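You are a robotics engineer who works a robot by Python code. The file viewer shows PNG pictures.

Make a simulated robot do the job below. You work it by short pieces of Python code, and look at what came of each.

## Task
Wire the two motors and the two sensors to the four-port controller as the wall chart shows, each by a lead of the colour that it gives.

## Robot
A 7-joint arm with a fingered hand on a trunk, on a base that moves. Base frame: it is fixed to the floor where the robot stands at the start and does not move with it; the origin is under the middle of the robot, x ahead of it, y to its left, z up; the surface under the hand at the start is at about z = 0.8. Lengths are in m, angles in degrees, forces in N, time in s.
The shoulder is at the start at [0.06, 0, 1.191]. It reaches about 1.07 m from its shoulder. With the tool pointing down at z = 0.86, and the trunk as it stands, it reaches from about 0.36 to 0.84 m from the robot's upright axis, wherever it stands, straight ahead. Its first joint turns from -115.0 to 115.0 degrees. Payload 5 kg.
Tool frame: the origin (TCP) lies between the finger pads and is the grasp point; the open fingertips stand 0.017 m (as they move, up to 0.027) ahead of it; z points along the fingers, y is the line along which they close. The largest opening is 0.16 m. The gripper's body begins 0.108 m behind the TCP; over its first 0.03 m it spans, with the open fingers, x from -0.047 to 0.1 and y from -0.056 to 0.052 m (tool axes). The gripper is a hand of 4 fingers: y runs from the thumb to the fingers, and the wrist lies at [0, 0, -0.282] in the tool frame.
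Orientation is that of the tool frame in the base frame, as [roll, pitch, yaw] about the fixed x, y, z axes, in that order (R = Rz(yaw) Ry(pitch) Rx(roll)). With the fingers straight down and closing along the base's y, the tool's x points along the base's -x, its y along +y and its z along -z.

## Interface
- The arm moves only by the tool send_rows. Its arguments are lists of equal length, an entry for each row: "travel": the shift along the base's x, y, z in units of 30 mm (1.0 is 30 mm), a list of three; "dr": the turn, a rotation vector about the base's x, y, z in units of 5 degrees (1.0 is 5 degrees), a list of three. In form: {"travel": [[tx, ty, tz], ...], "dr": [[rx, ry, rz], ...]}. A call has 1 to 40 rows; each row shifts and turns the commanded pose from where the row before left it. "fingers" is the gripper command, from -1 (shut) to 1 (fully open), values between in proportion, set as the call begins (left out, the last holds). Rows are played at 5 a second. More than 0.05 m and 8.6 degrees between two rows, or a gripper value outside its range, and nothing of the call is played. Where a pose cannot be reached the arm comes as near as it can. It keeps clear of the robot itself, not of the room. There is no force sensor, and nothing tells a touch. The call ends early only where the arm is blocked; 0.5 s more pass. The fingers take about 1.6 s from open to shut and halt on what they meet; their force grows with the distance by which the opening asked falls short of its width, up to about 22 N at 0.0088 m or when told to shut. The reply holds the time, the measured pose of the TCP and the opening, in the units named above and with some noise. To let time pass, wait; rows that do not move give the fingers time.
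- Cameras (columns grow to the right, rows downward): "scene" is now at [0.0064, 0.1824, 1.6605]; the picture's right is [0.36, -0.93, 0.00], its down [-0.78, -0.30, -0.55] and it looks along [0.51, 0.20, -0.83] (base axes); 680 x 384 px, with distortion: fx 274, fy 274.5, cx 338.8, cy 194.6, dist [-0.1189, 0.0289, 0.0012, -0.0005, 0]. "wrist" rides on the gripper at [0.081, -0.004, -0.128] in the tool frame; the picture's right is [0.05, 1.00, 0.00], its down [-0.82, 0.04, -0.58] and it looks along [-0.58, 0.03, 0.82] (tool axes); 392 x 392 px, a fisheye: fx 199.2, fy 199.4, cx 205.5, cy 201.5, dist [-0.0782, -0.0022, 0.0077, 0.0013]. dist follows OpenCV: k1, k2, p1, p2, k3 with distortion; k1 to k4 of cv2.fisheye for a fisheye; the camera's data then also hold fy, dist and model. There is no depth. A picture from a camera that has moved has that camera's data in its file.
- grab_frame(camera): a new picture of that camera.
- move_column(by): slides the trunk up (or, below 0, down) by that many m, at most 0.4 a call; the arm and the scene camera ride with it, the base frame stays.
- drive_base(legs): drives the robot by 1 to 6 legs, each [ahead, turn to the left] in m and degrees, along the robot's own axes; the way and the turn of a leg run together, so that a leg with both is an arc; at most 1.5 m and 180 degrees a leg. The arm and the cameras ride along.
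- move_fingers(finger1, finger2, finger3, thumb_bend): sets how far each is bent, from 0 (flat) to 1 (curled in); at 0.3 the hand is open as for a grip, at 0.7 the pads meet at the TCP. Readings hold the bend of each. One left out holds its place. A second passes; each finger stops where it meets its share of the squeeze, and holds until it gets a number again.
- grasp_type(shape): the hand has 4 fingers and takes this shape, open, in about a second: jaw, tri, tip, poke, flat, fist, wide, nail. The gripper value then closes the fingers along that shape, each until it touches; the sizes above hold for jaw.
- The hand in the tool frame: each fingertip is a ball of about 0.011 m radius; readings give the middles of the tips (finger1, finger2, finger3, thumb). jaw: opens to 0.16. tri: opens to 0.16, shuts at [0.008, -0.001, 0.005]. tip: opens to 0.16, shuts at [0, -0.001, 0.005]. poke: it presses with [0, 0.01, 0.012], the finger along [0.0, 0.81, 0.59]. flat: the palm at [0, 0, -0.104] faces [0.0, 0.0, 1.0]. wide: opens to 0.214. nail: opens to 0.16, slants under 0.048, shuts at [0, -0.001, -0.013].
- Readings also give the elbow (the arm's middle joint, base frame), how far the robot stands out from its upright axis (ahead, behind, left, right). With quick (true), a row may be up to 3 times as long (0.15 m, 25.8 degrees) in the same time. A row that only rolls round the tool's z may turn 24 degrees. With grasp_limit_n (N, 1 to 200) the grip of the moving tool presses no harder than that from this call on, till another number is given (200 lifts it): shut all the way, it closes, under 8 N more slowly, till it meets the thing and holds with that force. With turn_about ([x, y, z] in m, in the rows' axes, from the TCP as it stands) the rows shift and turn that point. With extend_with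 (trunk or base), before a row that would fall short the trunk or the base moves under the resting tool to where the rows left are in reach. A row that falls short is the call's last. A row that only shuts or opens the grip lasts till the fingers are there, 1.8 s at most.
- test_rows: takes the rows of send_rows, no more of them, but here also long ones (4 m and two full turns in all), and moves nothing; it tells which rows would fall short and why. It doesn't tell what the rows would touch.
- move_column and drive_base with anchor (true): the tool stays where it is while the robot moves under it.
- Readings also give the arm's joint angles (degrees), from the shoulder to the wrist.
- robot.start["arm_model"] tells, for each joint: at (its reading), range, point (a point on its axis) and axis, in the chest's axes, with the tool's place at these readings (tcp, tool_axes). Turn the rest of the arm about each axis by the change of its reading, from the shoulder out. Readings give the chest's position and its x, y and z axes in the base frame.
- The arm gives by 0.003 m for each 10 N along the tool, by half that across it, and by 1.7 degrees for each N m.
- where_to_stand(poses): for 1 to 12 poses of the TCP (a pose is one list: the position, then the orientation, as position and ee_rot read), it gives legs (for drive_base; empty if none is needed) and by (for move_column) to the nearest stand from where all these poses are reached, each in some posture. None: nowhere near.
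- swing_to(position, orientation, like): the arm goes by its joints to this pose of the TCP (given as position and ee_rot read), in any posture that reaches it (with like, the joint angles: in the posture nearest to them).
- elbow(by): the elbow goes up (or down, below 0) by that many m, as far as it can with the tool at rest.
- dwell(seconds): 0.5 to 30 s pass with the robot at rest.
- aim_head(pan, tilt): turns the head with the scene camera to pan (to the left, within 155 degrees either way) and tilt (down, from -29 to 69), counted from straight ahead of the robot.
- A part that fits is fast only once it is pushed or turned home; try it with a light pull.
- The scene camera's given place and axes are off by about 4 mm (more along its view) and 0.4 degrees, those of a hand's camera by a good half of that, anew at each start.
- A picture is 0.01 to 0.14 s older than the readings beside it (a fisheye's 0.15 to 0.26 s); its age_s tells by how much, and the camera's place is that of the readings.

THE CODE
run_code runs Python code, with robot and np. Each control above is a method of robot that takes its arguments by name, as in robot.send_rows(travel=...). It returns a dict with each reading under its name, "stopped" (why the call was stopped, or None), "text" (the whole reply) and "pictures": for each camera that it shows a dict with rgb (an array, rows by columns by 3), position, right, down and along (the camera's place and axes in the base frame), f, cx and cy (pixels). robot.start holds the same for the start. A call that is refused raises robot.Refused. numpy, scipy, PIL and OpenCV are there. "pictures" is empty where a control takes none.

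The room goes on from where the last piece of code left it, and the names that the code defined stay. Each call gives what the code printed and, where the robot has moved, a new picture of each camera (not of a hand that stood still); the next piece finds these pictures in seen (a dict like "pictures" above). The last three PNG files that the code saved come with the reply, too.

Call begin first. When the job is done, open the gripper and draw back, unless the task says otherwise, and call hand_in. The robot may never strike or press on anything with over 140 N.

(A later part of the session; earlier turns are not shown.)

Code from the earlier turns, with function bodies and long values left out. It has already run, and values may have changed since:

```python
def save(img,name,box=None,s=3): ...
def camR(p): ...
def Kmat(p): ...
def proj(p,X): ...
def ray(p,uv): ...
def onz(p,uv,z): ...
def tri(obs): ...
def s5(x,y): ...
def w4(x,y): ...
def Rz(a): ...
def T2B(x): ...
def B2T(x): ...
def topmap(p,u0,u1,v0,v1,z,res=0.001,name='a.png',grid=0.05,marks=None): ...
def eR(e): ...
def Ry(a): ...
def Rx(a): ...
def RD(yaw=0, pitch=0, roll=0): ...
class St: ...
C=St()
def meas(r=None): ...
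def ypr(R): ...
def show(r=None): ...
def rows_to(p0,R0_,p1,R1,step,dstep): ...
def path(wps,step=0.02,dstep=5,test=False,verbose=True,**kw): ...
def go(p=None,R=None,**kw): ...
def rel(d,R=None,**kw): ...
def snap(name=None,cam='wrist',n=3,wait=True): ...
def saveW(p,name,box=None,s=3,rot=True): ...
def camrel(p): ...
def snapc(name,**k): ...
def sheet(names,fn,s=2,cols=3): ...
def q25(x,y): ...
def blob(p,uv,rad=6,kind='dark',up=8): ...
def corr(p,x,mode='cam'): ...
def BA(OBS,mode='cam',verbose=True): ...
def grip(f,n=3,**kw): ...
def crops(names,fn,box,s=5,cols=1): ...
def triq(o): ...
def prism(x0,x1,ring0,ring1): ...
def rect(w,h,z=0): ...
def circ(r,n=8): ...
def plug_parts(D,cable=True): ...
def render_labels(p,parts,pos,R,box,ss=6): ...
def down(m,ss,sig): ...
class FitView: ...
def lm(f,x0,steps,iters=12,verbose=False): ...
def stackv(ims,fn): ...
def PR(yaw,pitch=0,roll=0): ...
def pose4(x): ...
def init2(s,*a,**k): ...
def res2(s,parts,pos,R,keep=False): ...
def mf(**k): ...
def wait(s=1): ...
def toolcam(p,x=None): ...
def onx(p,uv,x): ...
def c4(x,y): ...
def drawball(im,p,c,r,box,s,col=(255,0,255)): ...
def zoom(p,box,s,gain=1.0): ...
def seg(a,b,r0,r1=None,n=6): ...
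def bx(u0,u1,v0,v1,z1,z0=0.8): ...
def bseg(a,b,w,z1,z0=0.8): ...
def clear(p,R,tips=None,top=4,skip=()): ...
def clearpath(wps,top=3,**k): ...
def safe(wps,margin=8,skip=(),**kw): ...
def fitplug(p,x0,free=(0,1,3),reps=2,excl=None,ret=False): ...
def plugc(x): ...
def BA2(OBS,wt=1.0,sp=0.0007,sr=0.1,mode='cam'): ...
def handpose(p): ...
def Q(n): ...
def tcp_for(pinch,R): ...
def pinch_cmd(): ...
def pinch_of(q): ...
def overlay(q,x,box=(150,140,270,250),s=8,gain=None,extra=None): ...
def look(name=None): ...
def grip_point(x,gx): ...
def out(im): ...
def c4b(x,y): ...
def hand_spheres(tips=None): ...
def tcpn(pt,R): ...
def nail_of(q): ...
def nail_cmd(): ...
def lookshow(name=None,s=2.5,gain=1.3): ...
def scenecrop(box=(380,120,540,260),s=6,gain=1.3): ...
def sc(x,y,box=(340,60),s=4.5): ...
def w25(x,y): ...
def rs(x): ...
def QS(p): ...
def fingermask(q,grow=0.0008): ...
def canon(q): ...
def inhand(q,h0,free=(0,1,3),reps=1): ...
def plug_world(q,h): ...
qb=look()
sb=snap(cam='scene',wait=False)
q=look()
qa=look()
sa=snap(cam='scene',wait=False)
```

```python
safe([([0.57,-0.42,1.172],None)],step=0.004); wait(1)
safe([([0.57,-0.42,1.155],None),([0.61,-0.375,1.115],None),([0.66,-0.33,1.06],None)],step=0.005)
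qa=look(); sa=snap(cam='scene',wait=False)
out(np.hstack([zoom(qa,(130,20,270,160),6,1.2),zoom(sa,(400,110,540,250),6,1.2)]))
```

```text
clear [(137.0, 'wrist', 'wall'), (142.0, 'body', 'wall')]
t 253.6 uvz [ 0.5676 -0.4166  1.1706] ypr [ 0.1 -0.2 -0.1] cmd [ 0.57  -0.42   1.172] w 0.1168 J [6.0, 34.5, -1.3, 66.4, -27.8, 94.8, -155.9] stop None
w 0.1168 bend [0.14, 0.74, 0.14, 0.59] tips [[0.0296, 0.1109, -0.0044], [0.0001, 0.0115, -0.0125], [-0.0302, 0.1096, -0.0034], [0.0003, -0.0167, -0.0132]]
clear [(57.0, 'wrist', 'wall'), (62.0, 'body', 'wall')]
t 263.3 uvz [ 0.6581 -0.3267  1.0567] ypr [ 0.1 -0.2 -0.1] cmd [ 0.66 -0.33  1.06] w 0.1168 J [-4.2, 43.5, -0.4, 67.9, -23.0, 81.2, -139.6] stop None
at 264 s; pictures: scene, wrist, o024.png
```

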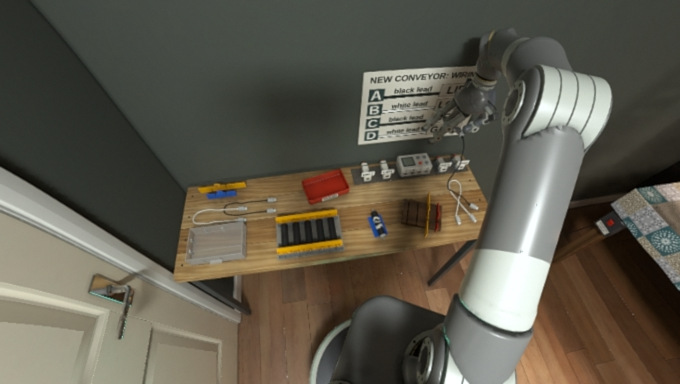

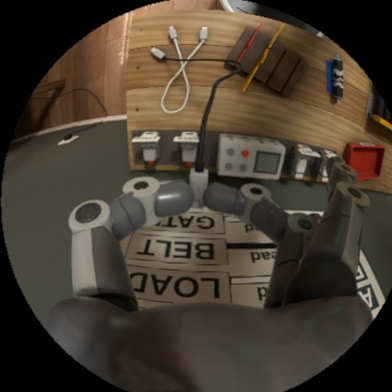

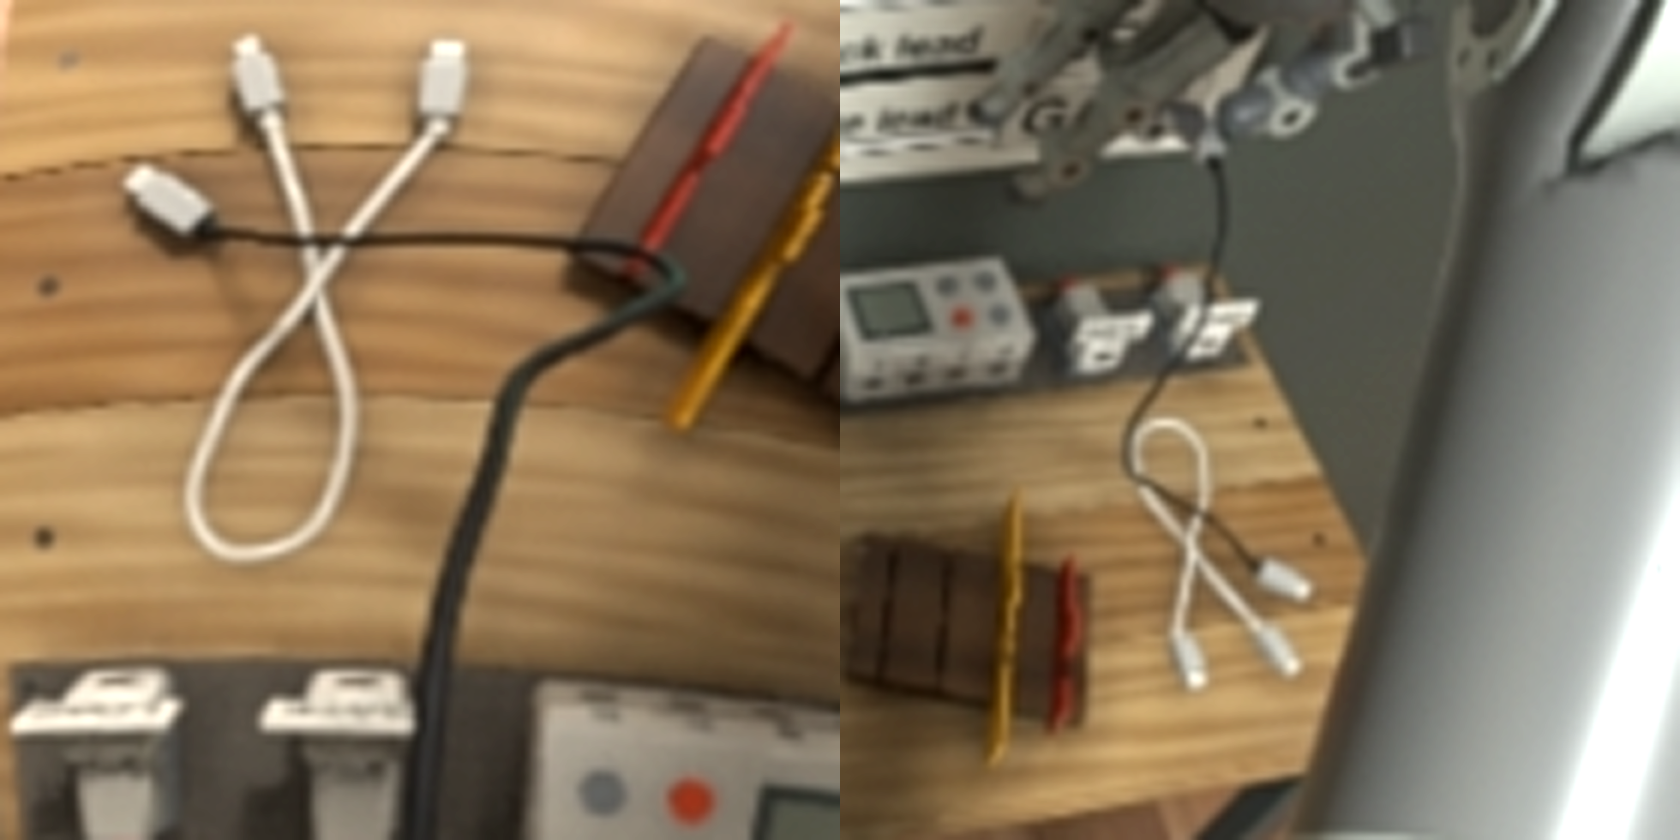

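```python
safe([([0.67,-0.28,0.99],None),([0.65,-0.25,0.93],None)],step=0.005)
qa=look(); sa=snap(cam='scene',wait=False)
out(np.hstack([zoom(qa,(60,0,300,210),4,1.2),zoom(sa,(400,110,540,250),6,1.2)]))
for roll,z in((0,0.8056),(90,0.8065)):
    xk,rms,fv=fitplug(qa,[0.505,-0.43,z,-130,0,roll],reps=3); print(xk,rms)
```

```text
clear [(47.0, 'wrist', 'wall'), (50.4, 'f3', 'LIFTlab')]
t 270.8 uvz [ 0.6479 -0.247   0.9258] ypr [ 0.1 -0.2 -0.1] cmd [ 0.65 -0.25  0.93] w 0.1168 J [-8.8, 46.4, 1.8, 83.5, -17.5, 58.7, -124.7] stop None
[   0.5104   -0.4254    0.8056 -139.6962    0.        0.    ] 9.873152477011567
[   0.5111   -0.4245    0.8065 -139.8211    0.       90.    ] 11.209798239131393
at 271 s; pictures: scene, wrist, o025.png
```

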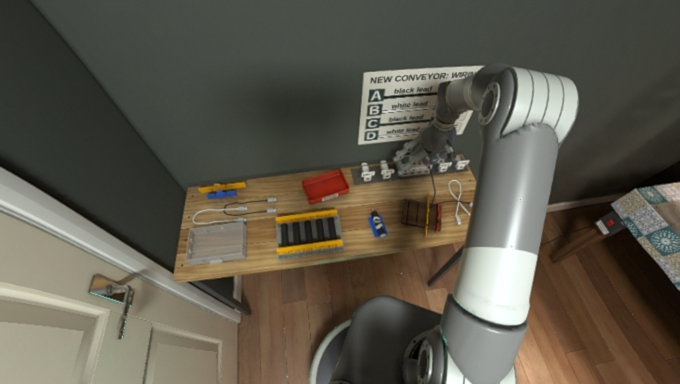

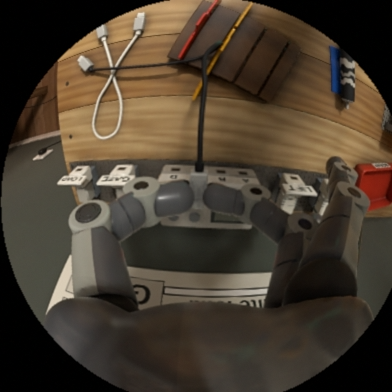

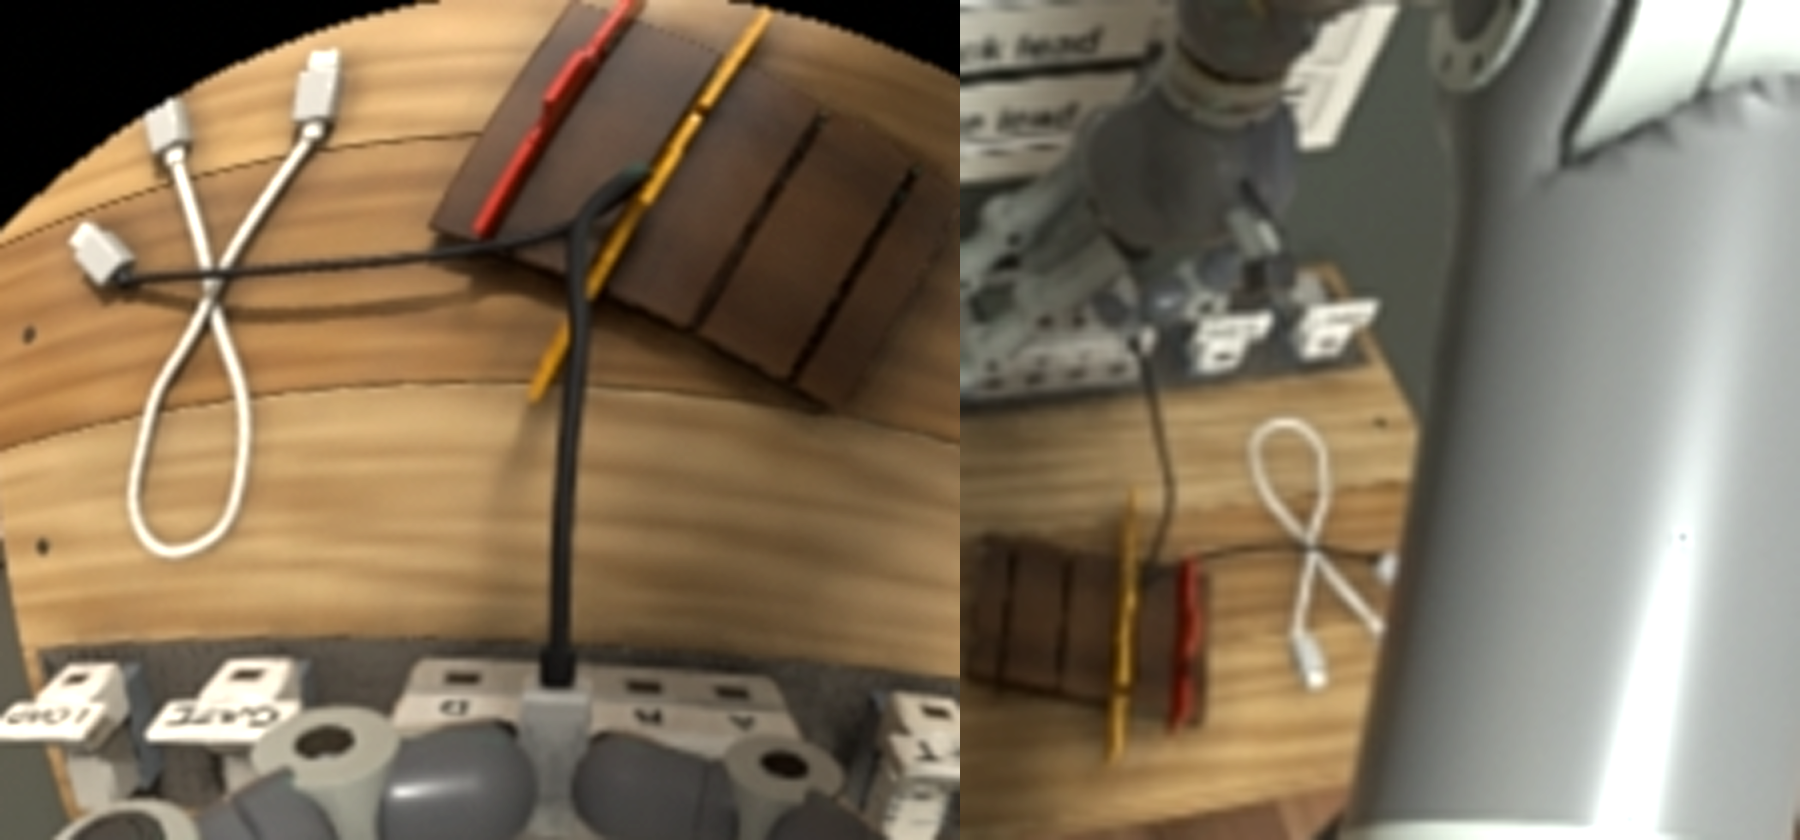

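```python
qa=look()
grip(-1,5,grasp_limit_n=10); qb=look()
mf(finger3=1.0,finger1=0)
for i in range(4):
    wait(1.5)
qc=look()
out(np.hstack([zoom(k,(150,150,260,260),5.5,1.4) for k in (qa,qb,qc)]))
```

```text
f -1 w 0.0034 bend [0.26, 0.74, 0.24, 0.59] tips [[0.0298, 0.0955, 0.0039], [-0.0001, 0.0127, -0.0102], [-0.0303, 0.0974, 0.0021], [0.0, -0.0173, -0.0117]] 
{'finger3': 1.0, 'finger1': 0} w 0.1207 bend [0.1, 0.74, 0.35, 0.59] tips [[0.0304, 0.115, -0.0067], [-0.0001, 0.0127, -0.0102], [-0.0295, 0.0792, 0.01], [0.0, -0.0173, -0.0117]] 
w 0.1252 bend [0.06, 0.74, 0.37, 0.59] tips [[0.03, 0.1205, -0.0123], [-0.0001, 0.0127, -0.0102], [-0.0304, 0.0739, 0.0125], [0.0, -0.0173, -0.0117]]
w 0.1252 bend [0.06, 0.74, 0.37, 0.59] tips [[0.03, 0.1205, -0.0123], [-0.0001, 0.0127, -0.0102], [-0.0304, 0.0739, 0.0125], [0.0, -0.0173, -0.0117]]
w 0.1252 bend [0.06, 0.74, 0.37, 0.59] tips [[0.03, 0.1205, -0.0123], [-0.0001, 0.0127, -0.0102], [-0.0304, 0.0739, 0.0125], [0.0, -0.0173, -0.0117]]
w 0.1252 bend [0.06, 0.74, 0.37, 0.59] tips [[0.03, 0.1205, -0.0123], [-0.0001, 0.0127, -0.0102], [-0.0304, 0.0739, 0.0125], [0.0, -0.0173, -0.0117]]
at 281 s; pictures: scene, wrist, o026.png
```

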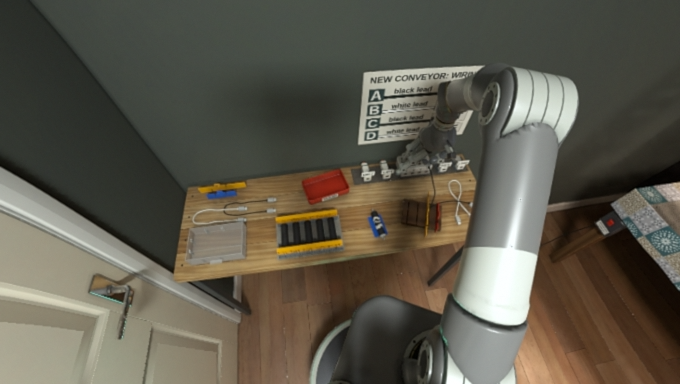

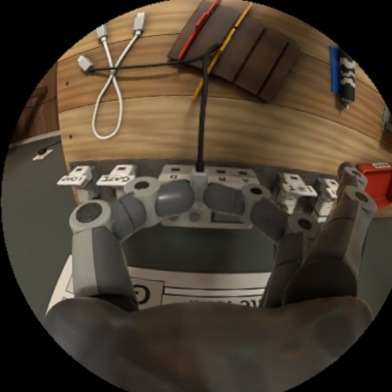

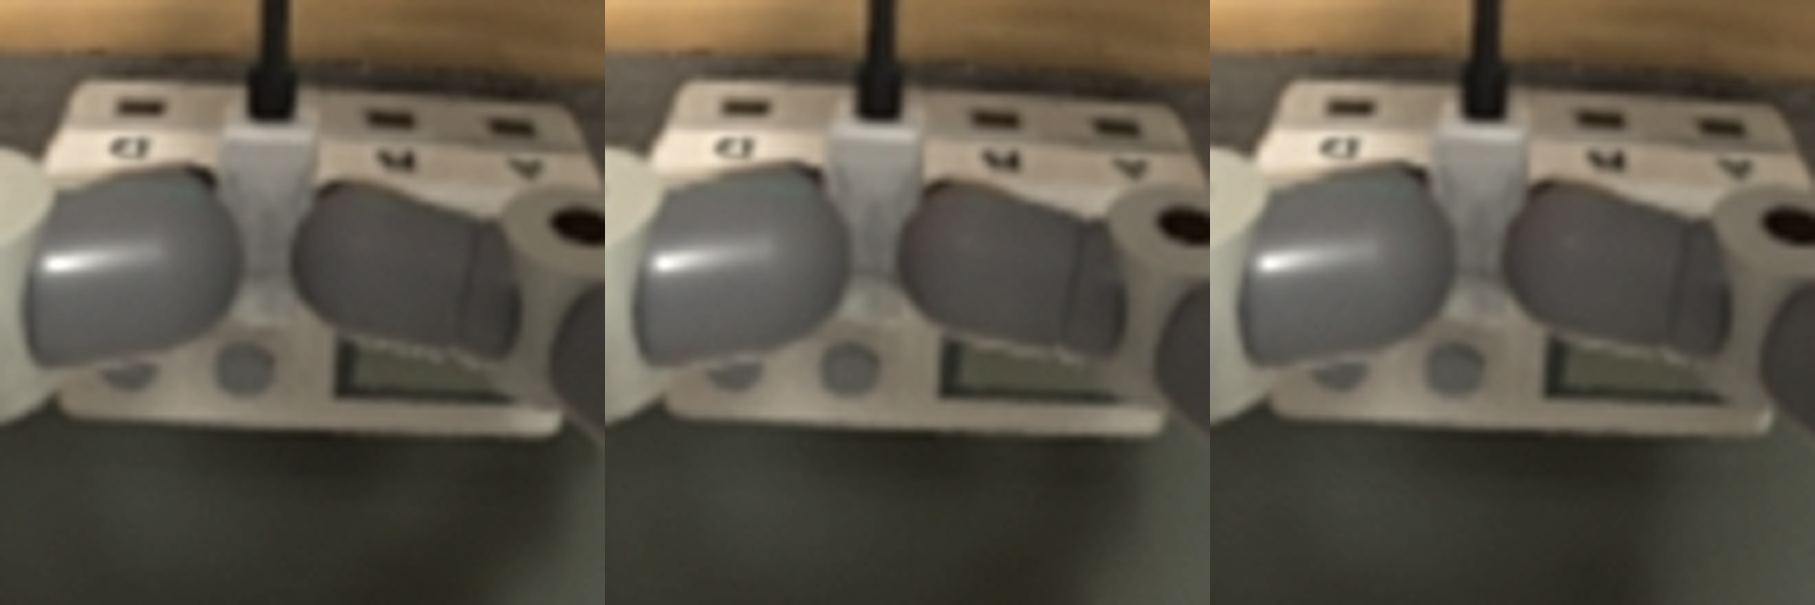

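```python
for i in range(3):
    mf(finger3=1.0,finger1=0)
wait(1.5)
qc=look()
out(zoom(qc,(130,130,392,300),5,1.4))
```

```text
{'finger3': 1.0, 'finger1': 0} w 0.1297 bend [0.0, 0.74, 0.46, 0.59] tips [[0.0304, 0.1243, -0.0152], [-0.0001, 0.0127, -0.0102], [-0.0301, 0.0563, 0.0142], [0.0, -0.0173, -0.0117]] 
{'finger3': 1.0, 'finger1': 0} w 0.1306 bend [0.0, 0.74, 0.56, 0.59] tips [[0.0304, 0.1243, -0.0152], [-0.0001, 0.0127, -0.0102], [-0.0303, 0.0339, 0.0139], [0.0, -0.0173, -0.0117]] 
{'finger3': 1.0, 'finger1': 0} w 0.1281 bend [0.0, 0.76, 0.68, 0.58] tips [[0.0304, 0.1243, -0.0152], [-0.0005, 0.008, -0.0141], [-0.03, 0.013, 0.0102], [0.0, -0.0149, -0.0139]] 
w 0.1279 bend [0.0, 0.75, 0.69, 0.58] tips [[0.0304, 0.1243, -0.0152], [0.0004, 0.008, -0.0126], [-0.0304, 0.0111, 0.0085], [0.0006, -0.014, -0.0136]]
at 287 s; pictures: scene, wrist, o027.png
```

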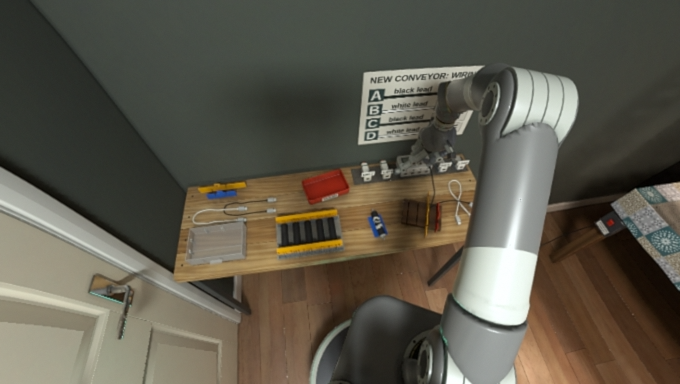

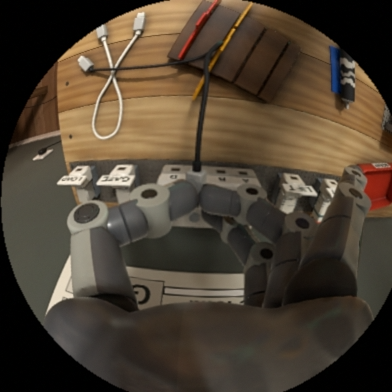

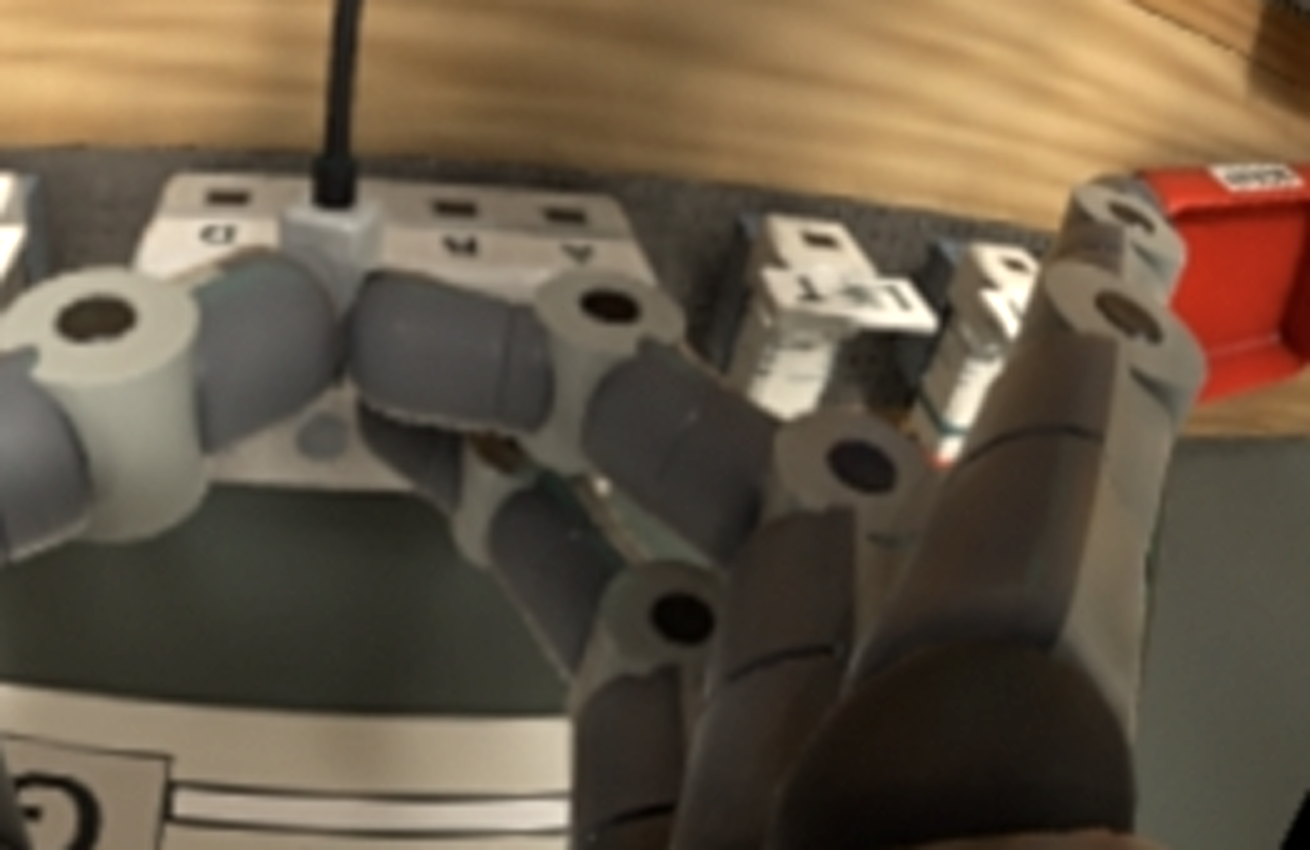

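```python
qd=look(); print(C.last['fingertips'])
out(np.hstack([zoom(k,(160,150,240,230),11,1.6) for k in (qb,qd)]))
sa=snap(cam='scene',wait=False); out(zoom(sa,(390,120,480,200),10,1.6))
```

```text
[[0.0304, 0.1243, -0.0152], [0.0004, 0.008, -0.0126], [-0.0304, 0.0111, 0.0085], [0.0006, -0.014, -0.0136]]
at 288 s; pictures: scene, wrist, o028.png, o029.png
```

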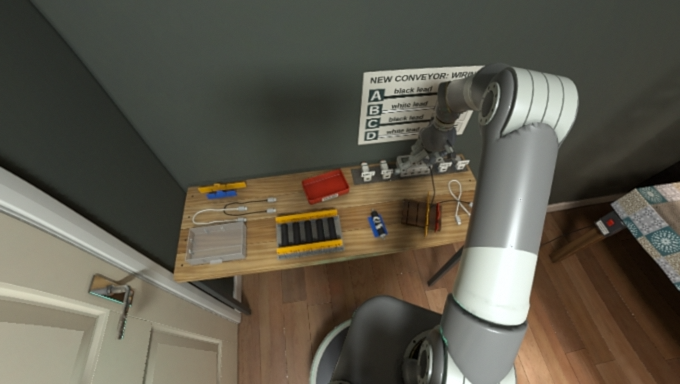

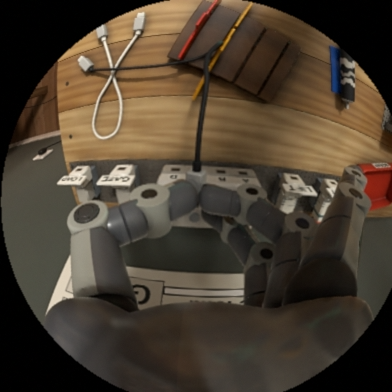

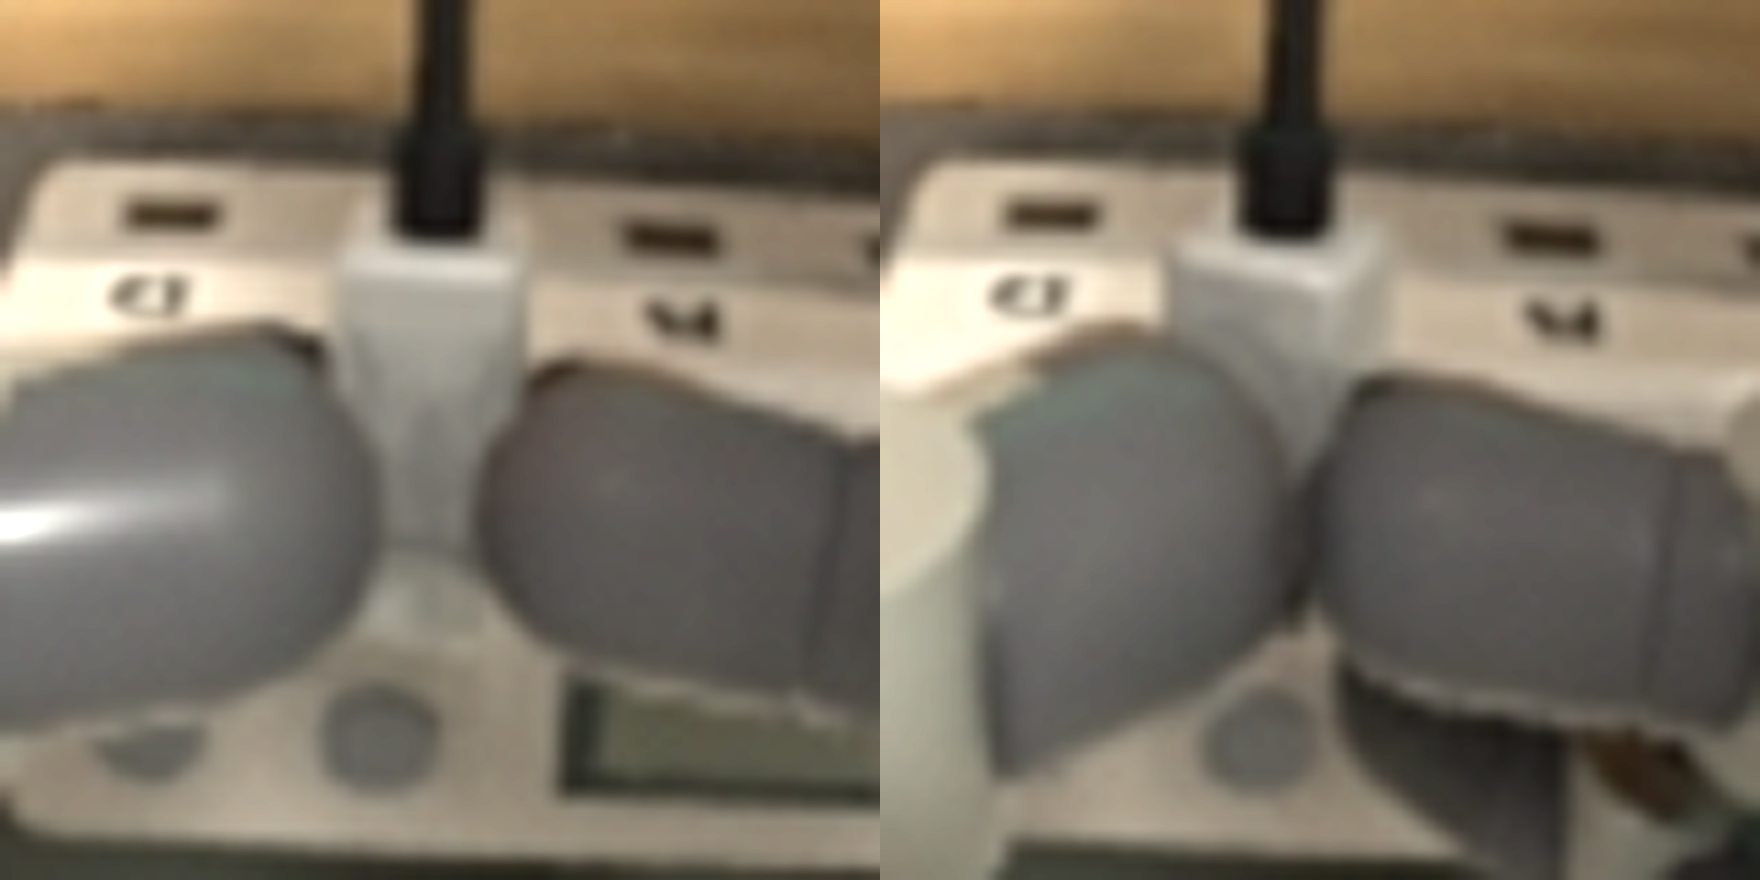

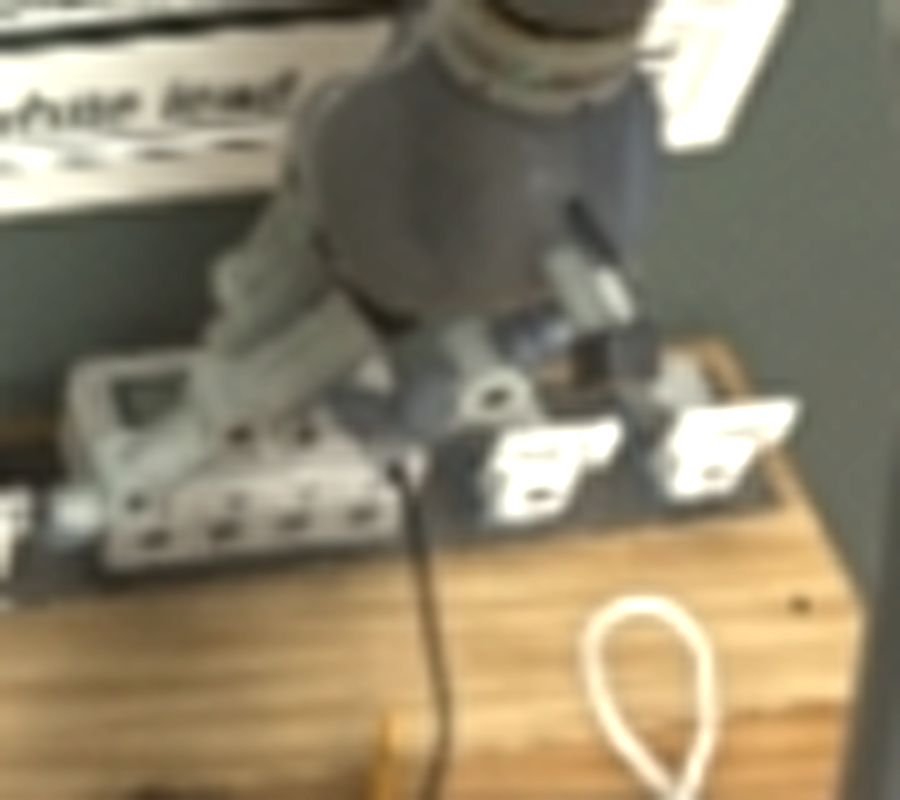

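```python
safe([([0.622,-0.235,0.90],None),([0.622,-0.235,0.838],None)],step=0.005,margin=4)
qa=look()
grip(-1,8,grasp_limit_n=5); qb=look()
out(np.hstack([zoom(k,(150,130,260,240),8,1.6) for k in (qa,qb)]))
```

```text
clear [(13.6, 'f3', 'ctrl'), (17.5, 'f3', 'table')]
t 292.4 uvz [ 0.6199 -0.2351  0.8352] ypr [ 0.1 -0.2 -0.1] cmd [ 0.622 -0.235  0.838] w 0.1279 J [-9.2, 51.7, 1.5, 89.9, -13.6, 44.7, -120.2] stop None
f -1 w 0.0218 bend [0.0, 0.76, 0.01, 0.46] tips [[0.0304, 0.1243, -0.0152], [0.0001, 0.0065, -0.0114], [-0.0295, 0.1257, -0.0152], [0.0002, -0.0352, -0.0124]]
at 297 s; pictures: scene, wrist, o030.png
```

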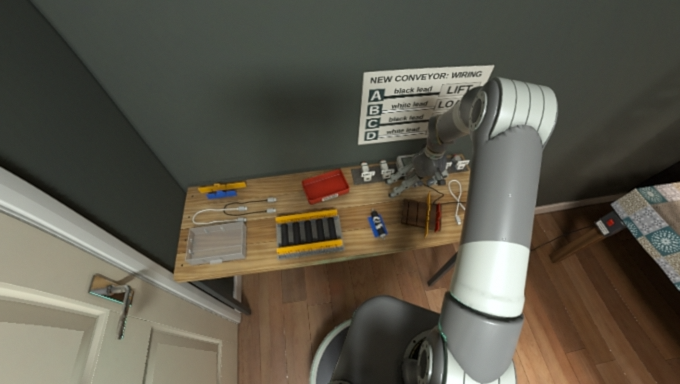

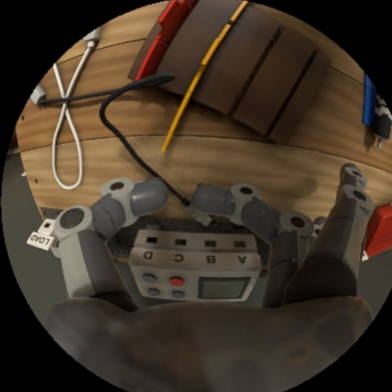

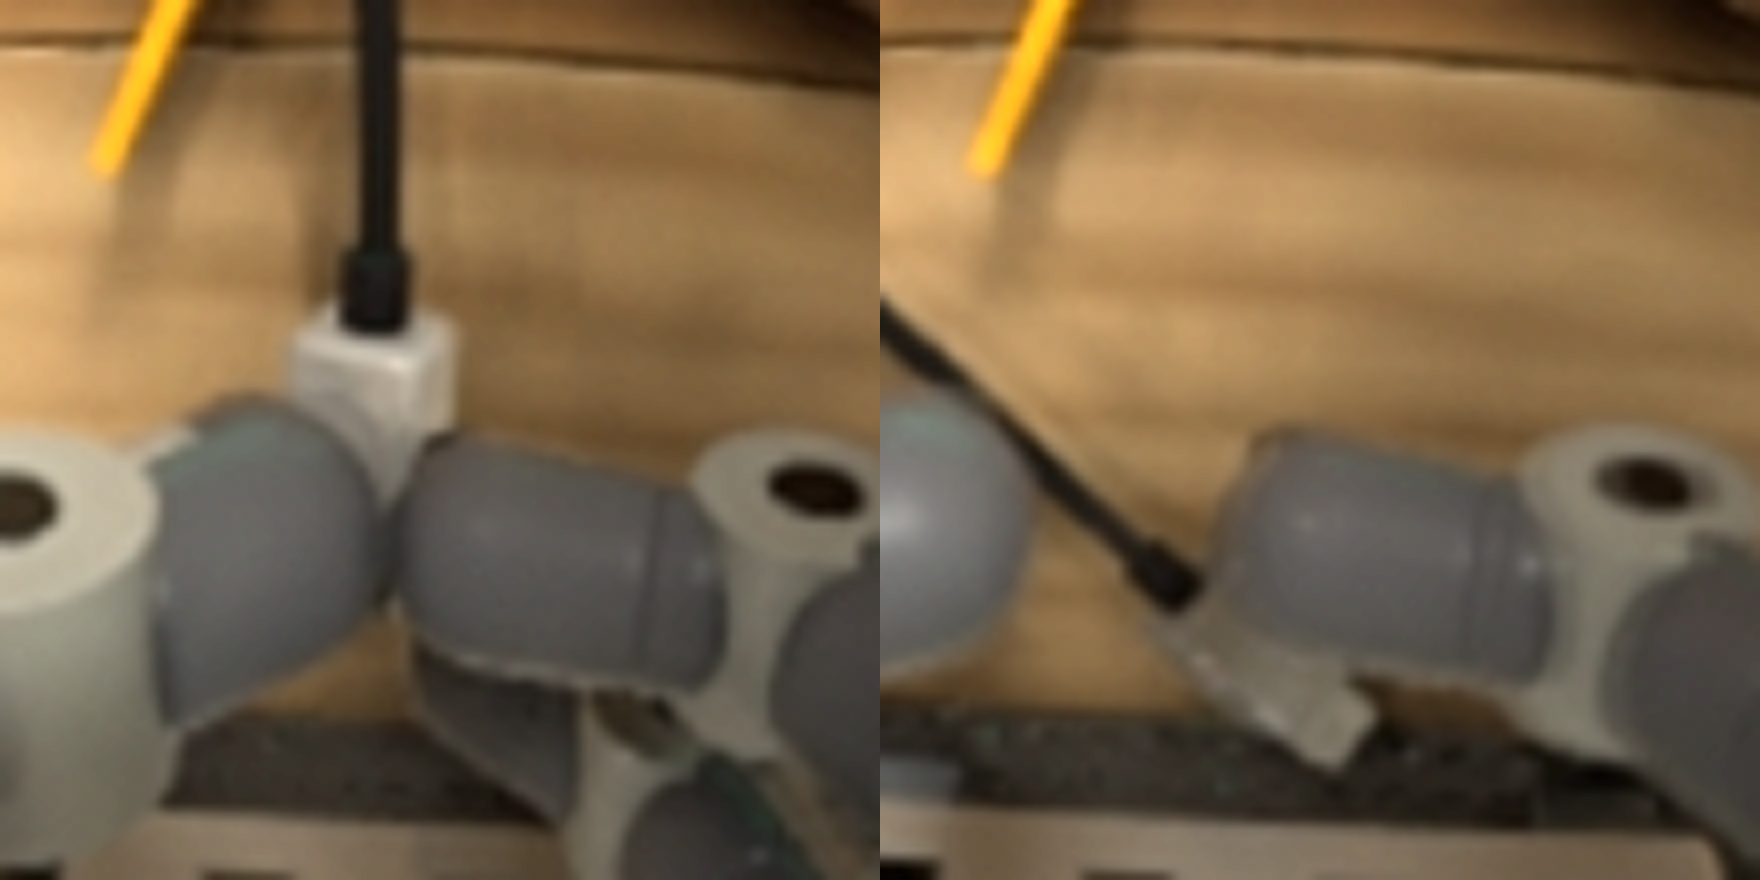

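```python
grip(-0.68,8)
safe([([0.615,-0.25,0.91],None)],step=0.008,margin=4)
q=look()
out(np.hstack([zoom(q,(60,20,300,240),4,1.4),topmap(q,0.46,0.724,-0.46,-0.17,0.808,0.0003,None,grid=0.02)[:880]]))
```

```text
f -0.68 w 0.0251 bend [0.01, 0.69, 0.02, 0.54] tips [[0.0299, 0.1251, -0.0146], [0.0001, 0.0226, -0.0108], [-0.0302, 0.1226, -0.0123], [0.0002, -0.0268, -0.0145]] 
clear [(17.2, 'f3', 'LIFT'), (17.3, 'f3', 'LIFTlab')]
t 303.2 uvz [ 0.6128 -0.2474  0.9063] ypr [ 0.1 -0.2 -0.1] cmd [ 0.615 -0.25   0.91 ] w 0.0251 J [-7.4, 44.2, 2.1, 91.3, -15.8, 51.9, -123.5] stop None
at 304 s; pictures: scene, wrist, o031.png
```

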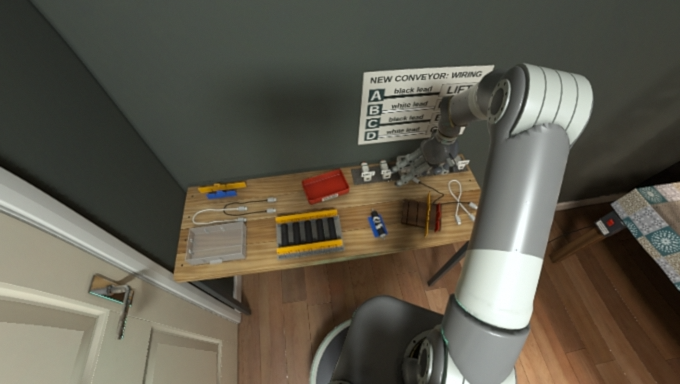

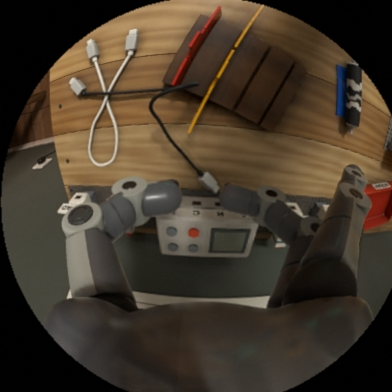

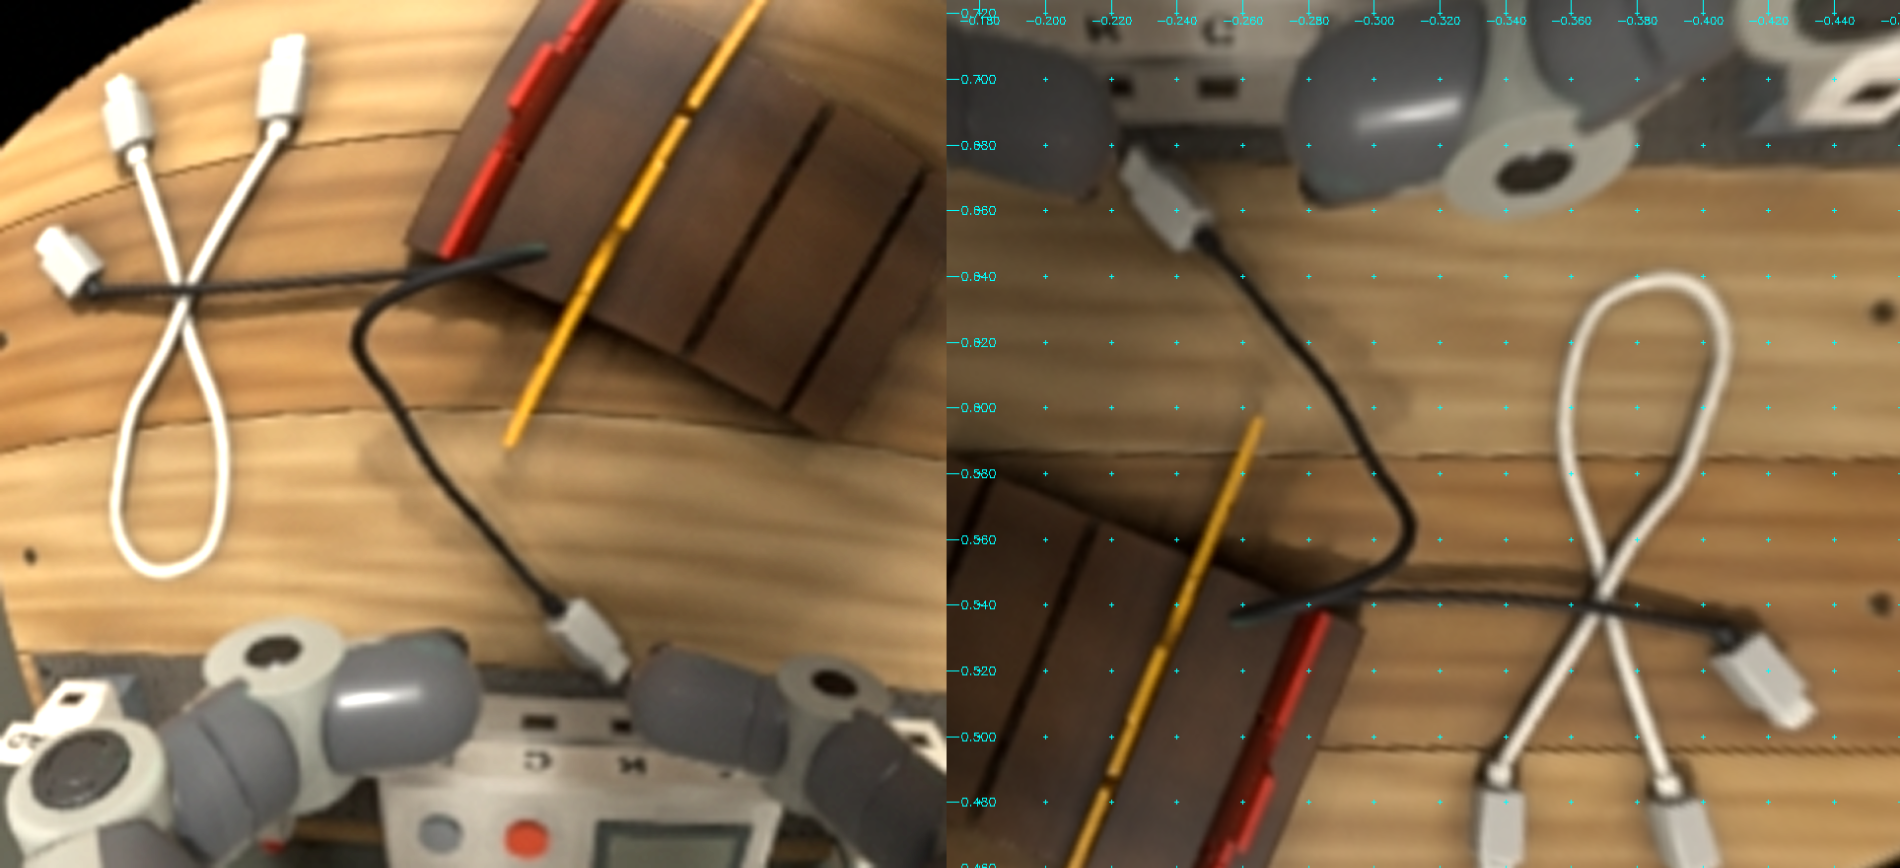

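```python
safe([([0.56,-0.36,0.96],None)],step=0.015)
grip(-1,10,grasp_limit_n=5); wait(1)
for i in range(4): mf(finger3=1.0,finger1=0)
wait(2)
for i in range(7): mf(finger3=1.0)
wait(2)
q=look(); out(zoom(q,(60,150,380,300),4,1.3))
```

```text
clear [(55.7, 'f3', 'LIFTlab'), (67.3, 'f3', 'ctrl')]
t 305.8 uvz [ 0.5579 -0.3561  0.956 ] ypr [ 0.1 -0.1  0. ] cmd [ 0.56 -0.36  0.96] w 0.0251 J [3.8, 39.7, 1.3, 90.8, -16.5, 57.9, -137.7] stop None
f -1 w 0.0 bend [0.23, 0.76, 0.16, 0.85] tips [[0.0304, 0.1002, 0.0022], [-0.0003, 0.0072, -0.0124], [-0.0304, 0.1062, 0.0003], [0.0001, -0.0124, -0.0144]] 
w 0.0 bend [0.23, 0.76, 0.16, 0.85] tips [[0.0304, 0.1002, 0.0022], [-0.0003, 0.0072, -0.0124], [-0.0304, 0.1062, 0.0003], [0.0001, -0.0124, -0.0144]]
{'finger3': 1.0, 'finger1': 0} w 0.1137 bend [0.12, 0.76, 0.28, 0.85] tips [[0.0302, 0.1123, -0.0048], [-0.0003, 0.0072, -0.0124], [-0.0309, 0.0899, 0.0094], [0.0001, -0.0124, -0.0144]] 
{'finger3': 1.0, 'finger1': 0} w 0.1237 bend [0.03, 0.76, 0.34, 0.85] tips [[0.0302, 0.1235, -0.0131], [-0.0003, 0.0072, -0.0124], [-0.0301, 0.0785, 0.0134], [0.0001, -0.0124, -0.0144]] 
{'finger3': 1.0, 'finger1': 0} w 0.1241 bend [0.02, 0.76, 0.44, 0.85] tips [[0.0302, 0.1235, -0.0131], [-0.0003, 0.0072, -0.0124], [-0.0303, 0.0558, 0.0188], [0.0001, -0.0124, -0.0144]] 
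{'finger3': 1.0, 'finger1': 0} w 0.121 bend [0.05, 0.76, 0.53, 0.85] tips [[0.0305, 0.1205, -0.0109], [-0.0003, 0.0072, -0.0124], [-0.0298, 0.0332, 0.0198], [0.0001, -0.0124, -0.0144]] 
w 0.1259 bend [0.0, 0.76, 0.56, 0.87] tips [[0.03, 0.1248, -0.0156], [-0.0001, 0.0065, -0.0119], [-0.0296, 0.0259, 0.0206], [0.0012, -0.0131, -0.0133]]
{'finger3': 1.0} w 0.1237 bend [0.01, 0.75, 0.63, 0.6] tips [[0.0299, 0.1232, -0.0138], [0.0005, 0.0075, -0.0098], [-0.0304, 0.0115, 0.0182], [-0.0002, -0.0107, -0.0145]] 
{'finger3': 1.0} w 0.1237 bend [0.01, 0.75, 0.66, 0.6] tips [[0.0299, 0.1232, -0.0138], [0.0005, 0.0075, -0.0098], [-0.0303, 0.0045, 0.0165], [-0.0002, -0.0107, -0.0145]] 
{'finger3': 1.0} w 0.1237 bend [0.01, 0.75, 0.68, 0.6] tips [[0.0299, 0.1232, -0.0138], [0.0005, 0.0075, -0.0098], [-0.0302, 0.002, 0.0165], [-0.0002, -0.0107, -0.0145]] 
{'finger3': 1.0} w 0.1237 bend [0.01, 0.75, 0.68, 0.6] tips [[0.0299, 0.1232, -0.0138], [0.0005, 0.0075, -0.0098], [-0.0301, 0.0046, 0.0157], [-0.0002, -0.0107, -0.0145]] 
{'finger3': 1.0} w 0.1237 bend [0.01, 0.75, 0.67, 0.6] tips [[0.0299, 0.1232, -0.0138], [0.0005, 0.0075, -0.0098], [-0.03, 0.0092, 0.0136], [-0.0002, -0.0107, -0.0145]] 
{'finger3': 1.0} w 0.1237 bend [0.01, 0.75, 0.71, 0.6] tips [[0.0299, 0.1232, -0.0138], [0.0005, 0.0075, -0.0098], [-0.0302, 0.0018, 0.0095], [-0.0002, -0.0107, -0.0145]] 
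{'finger3': 1.0} w 0.1237 bend [0.01, 0.75, 0.73, 0.6] tips [[0.0299, 0.1232, -0.0138], [0.0005, 0.0075, -0.0098], [-0.03, -0.0017, 0.0068], [-0.0002, -0.0107, -0.0145]] 
w 0.1237 bend [0.01, 0.75, 0.77, 0.6] tips [[0.0299, 0.1232, -0.0138], [0.0005, 0.0075, -0.0098], [-0.0298, -0.0092, 0.0018], [-0.0002, -0.0107, -0.0145]]
at 329 s; pictures: scene, wrist, o032.png
```

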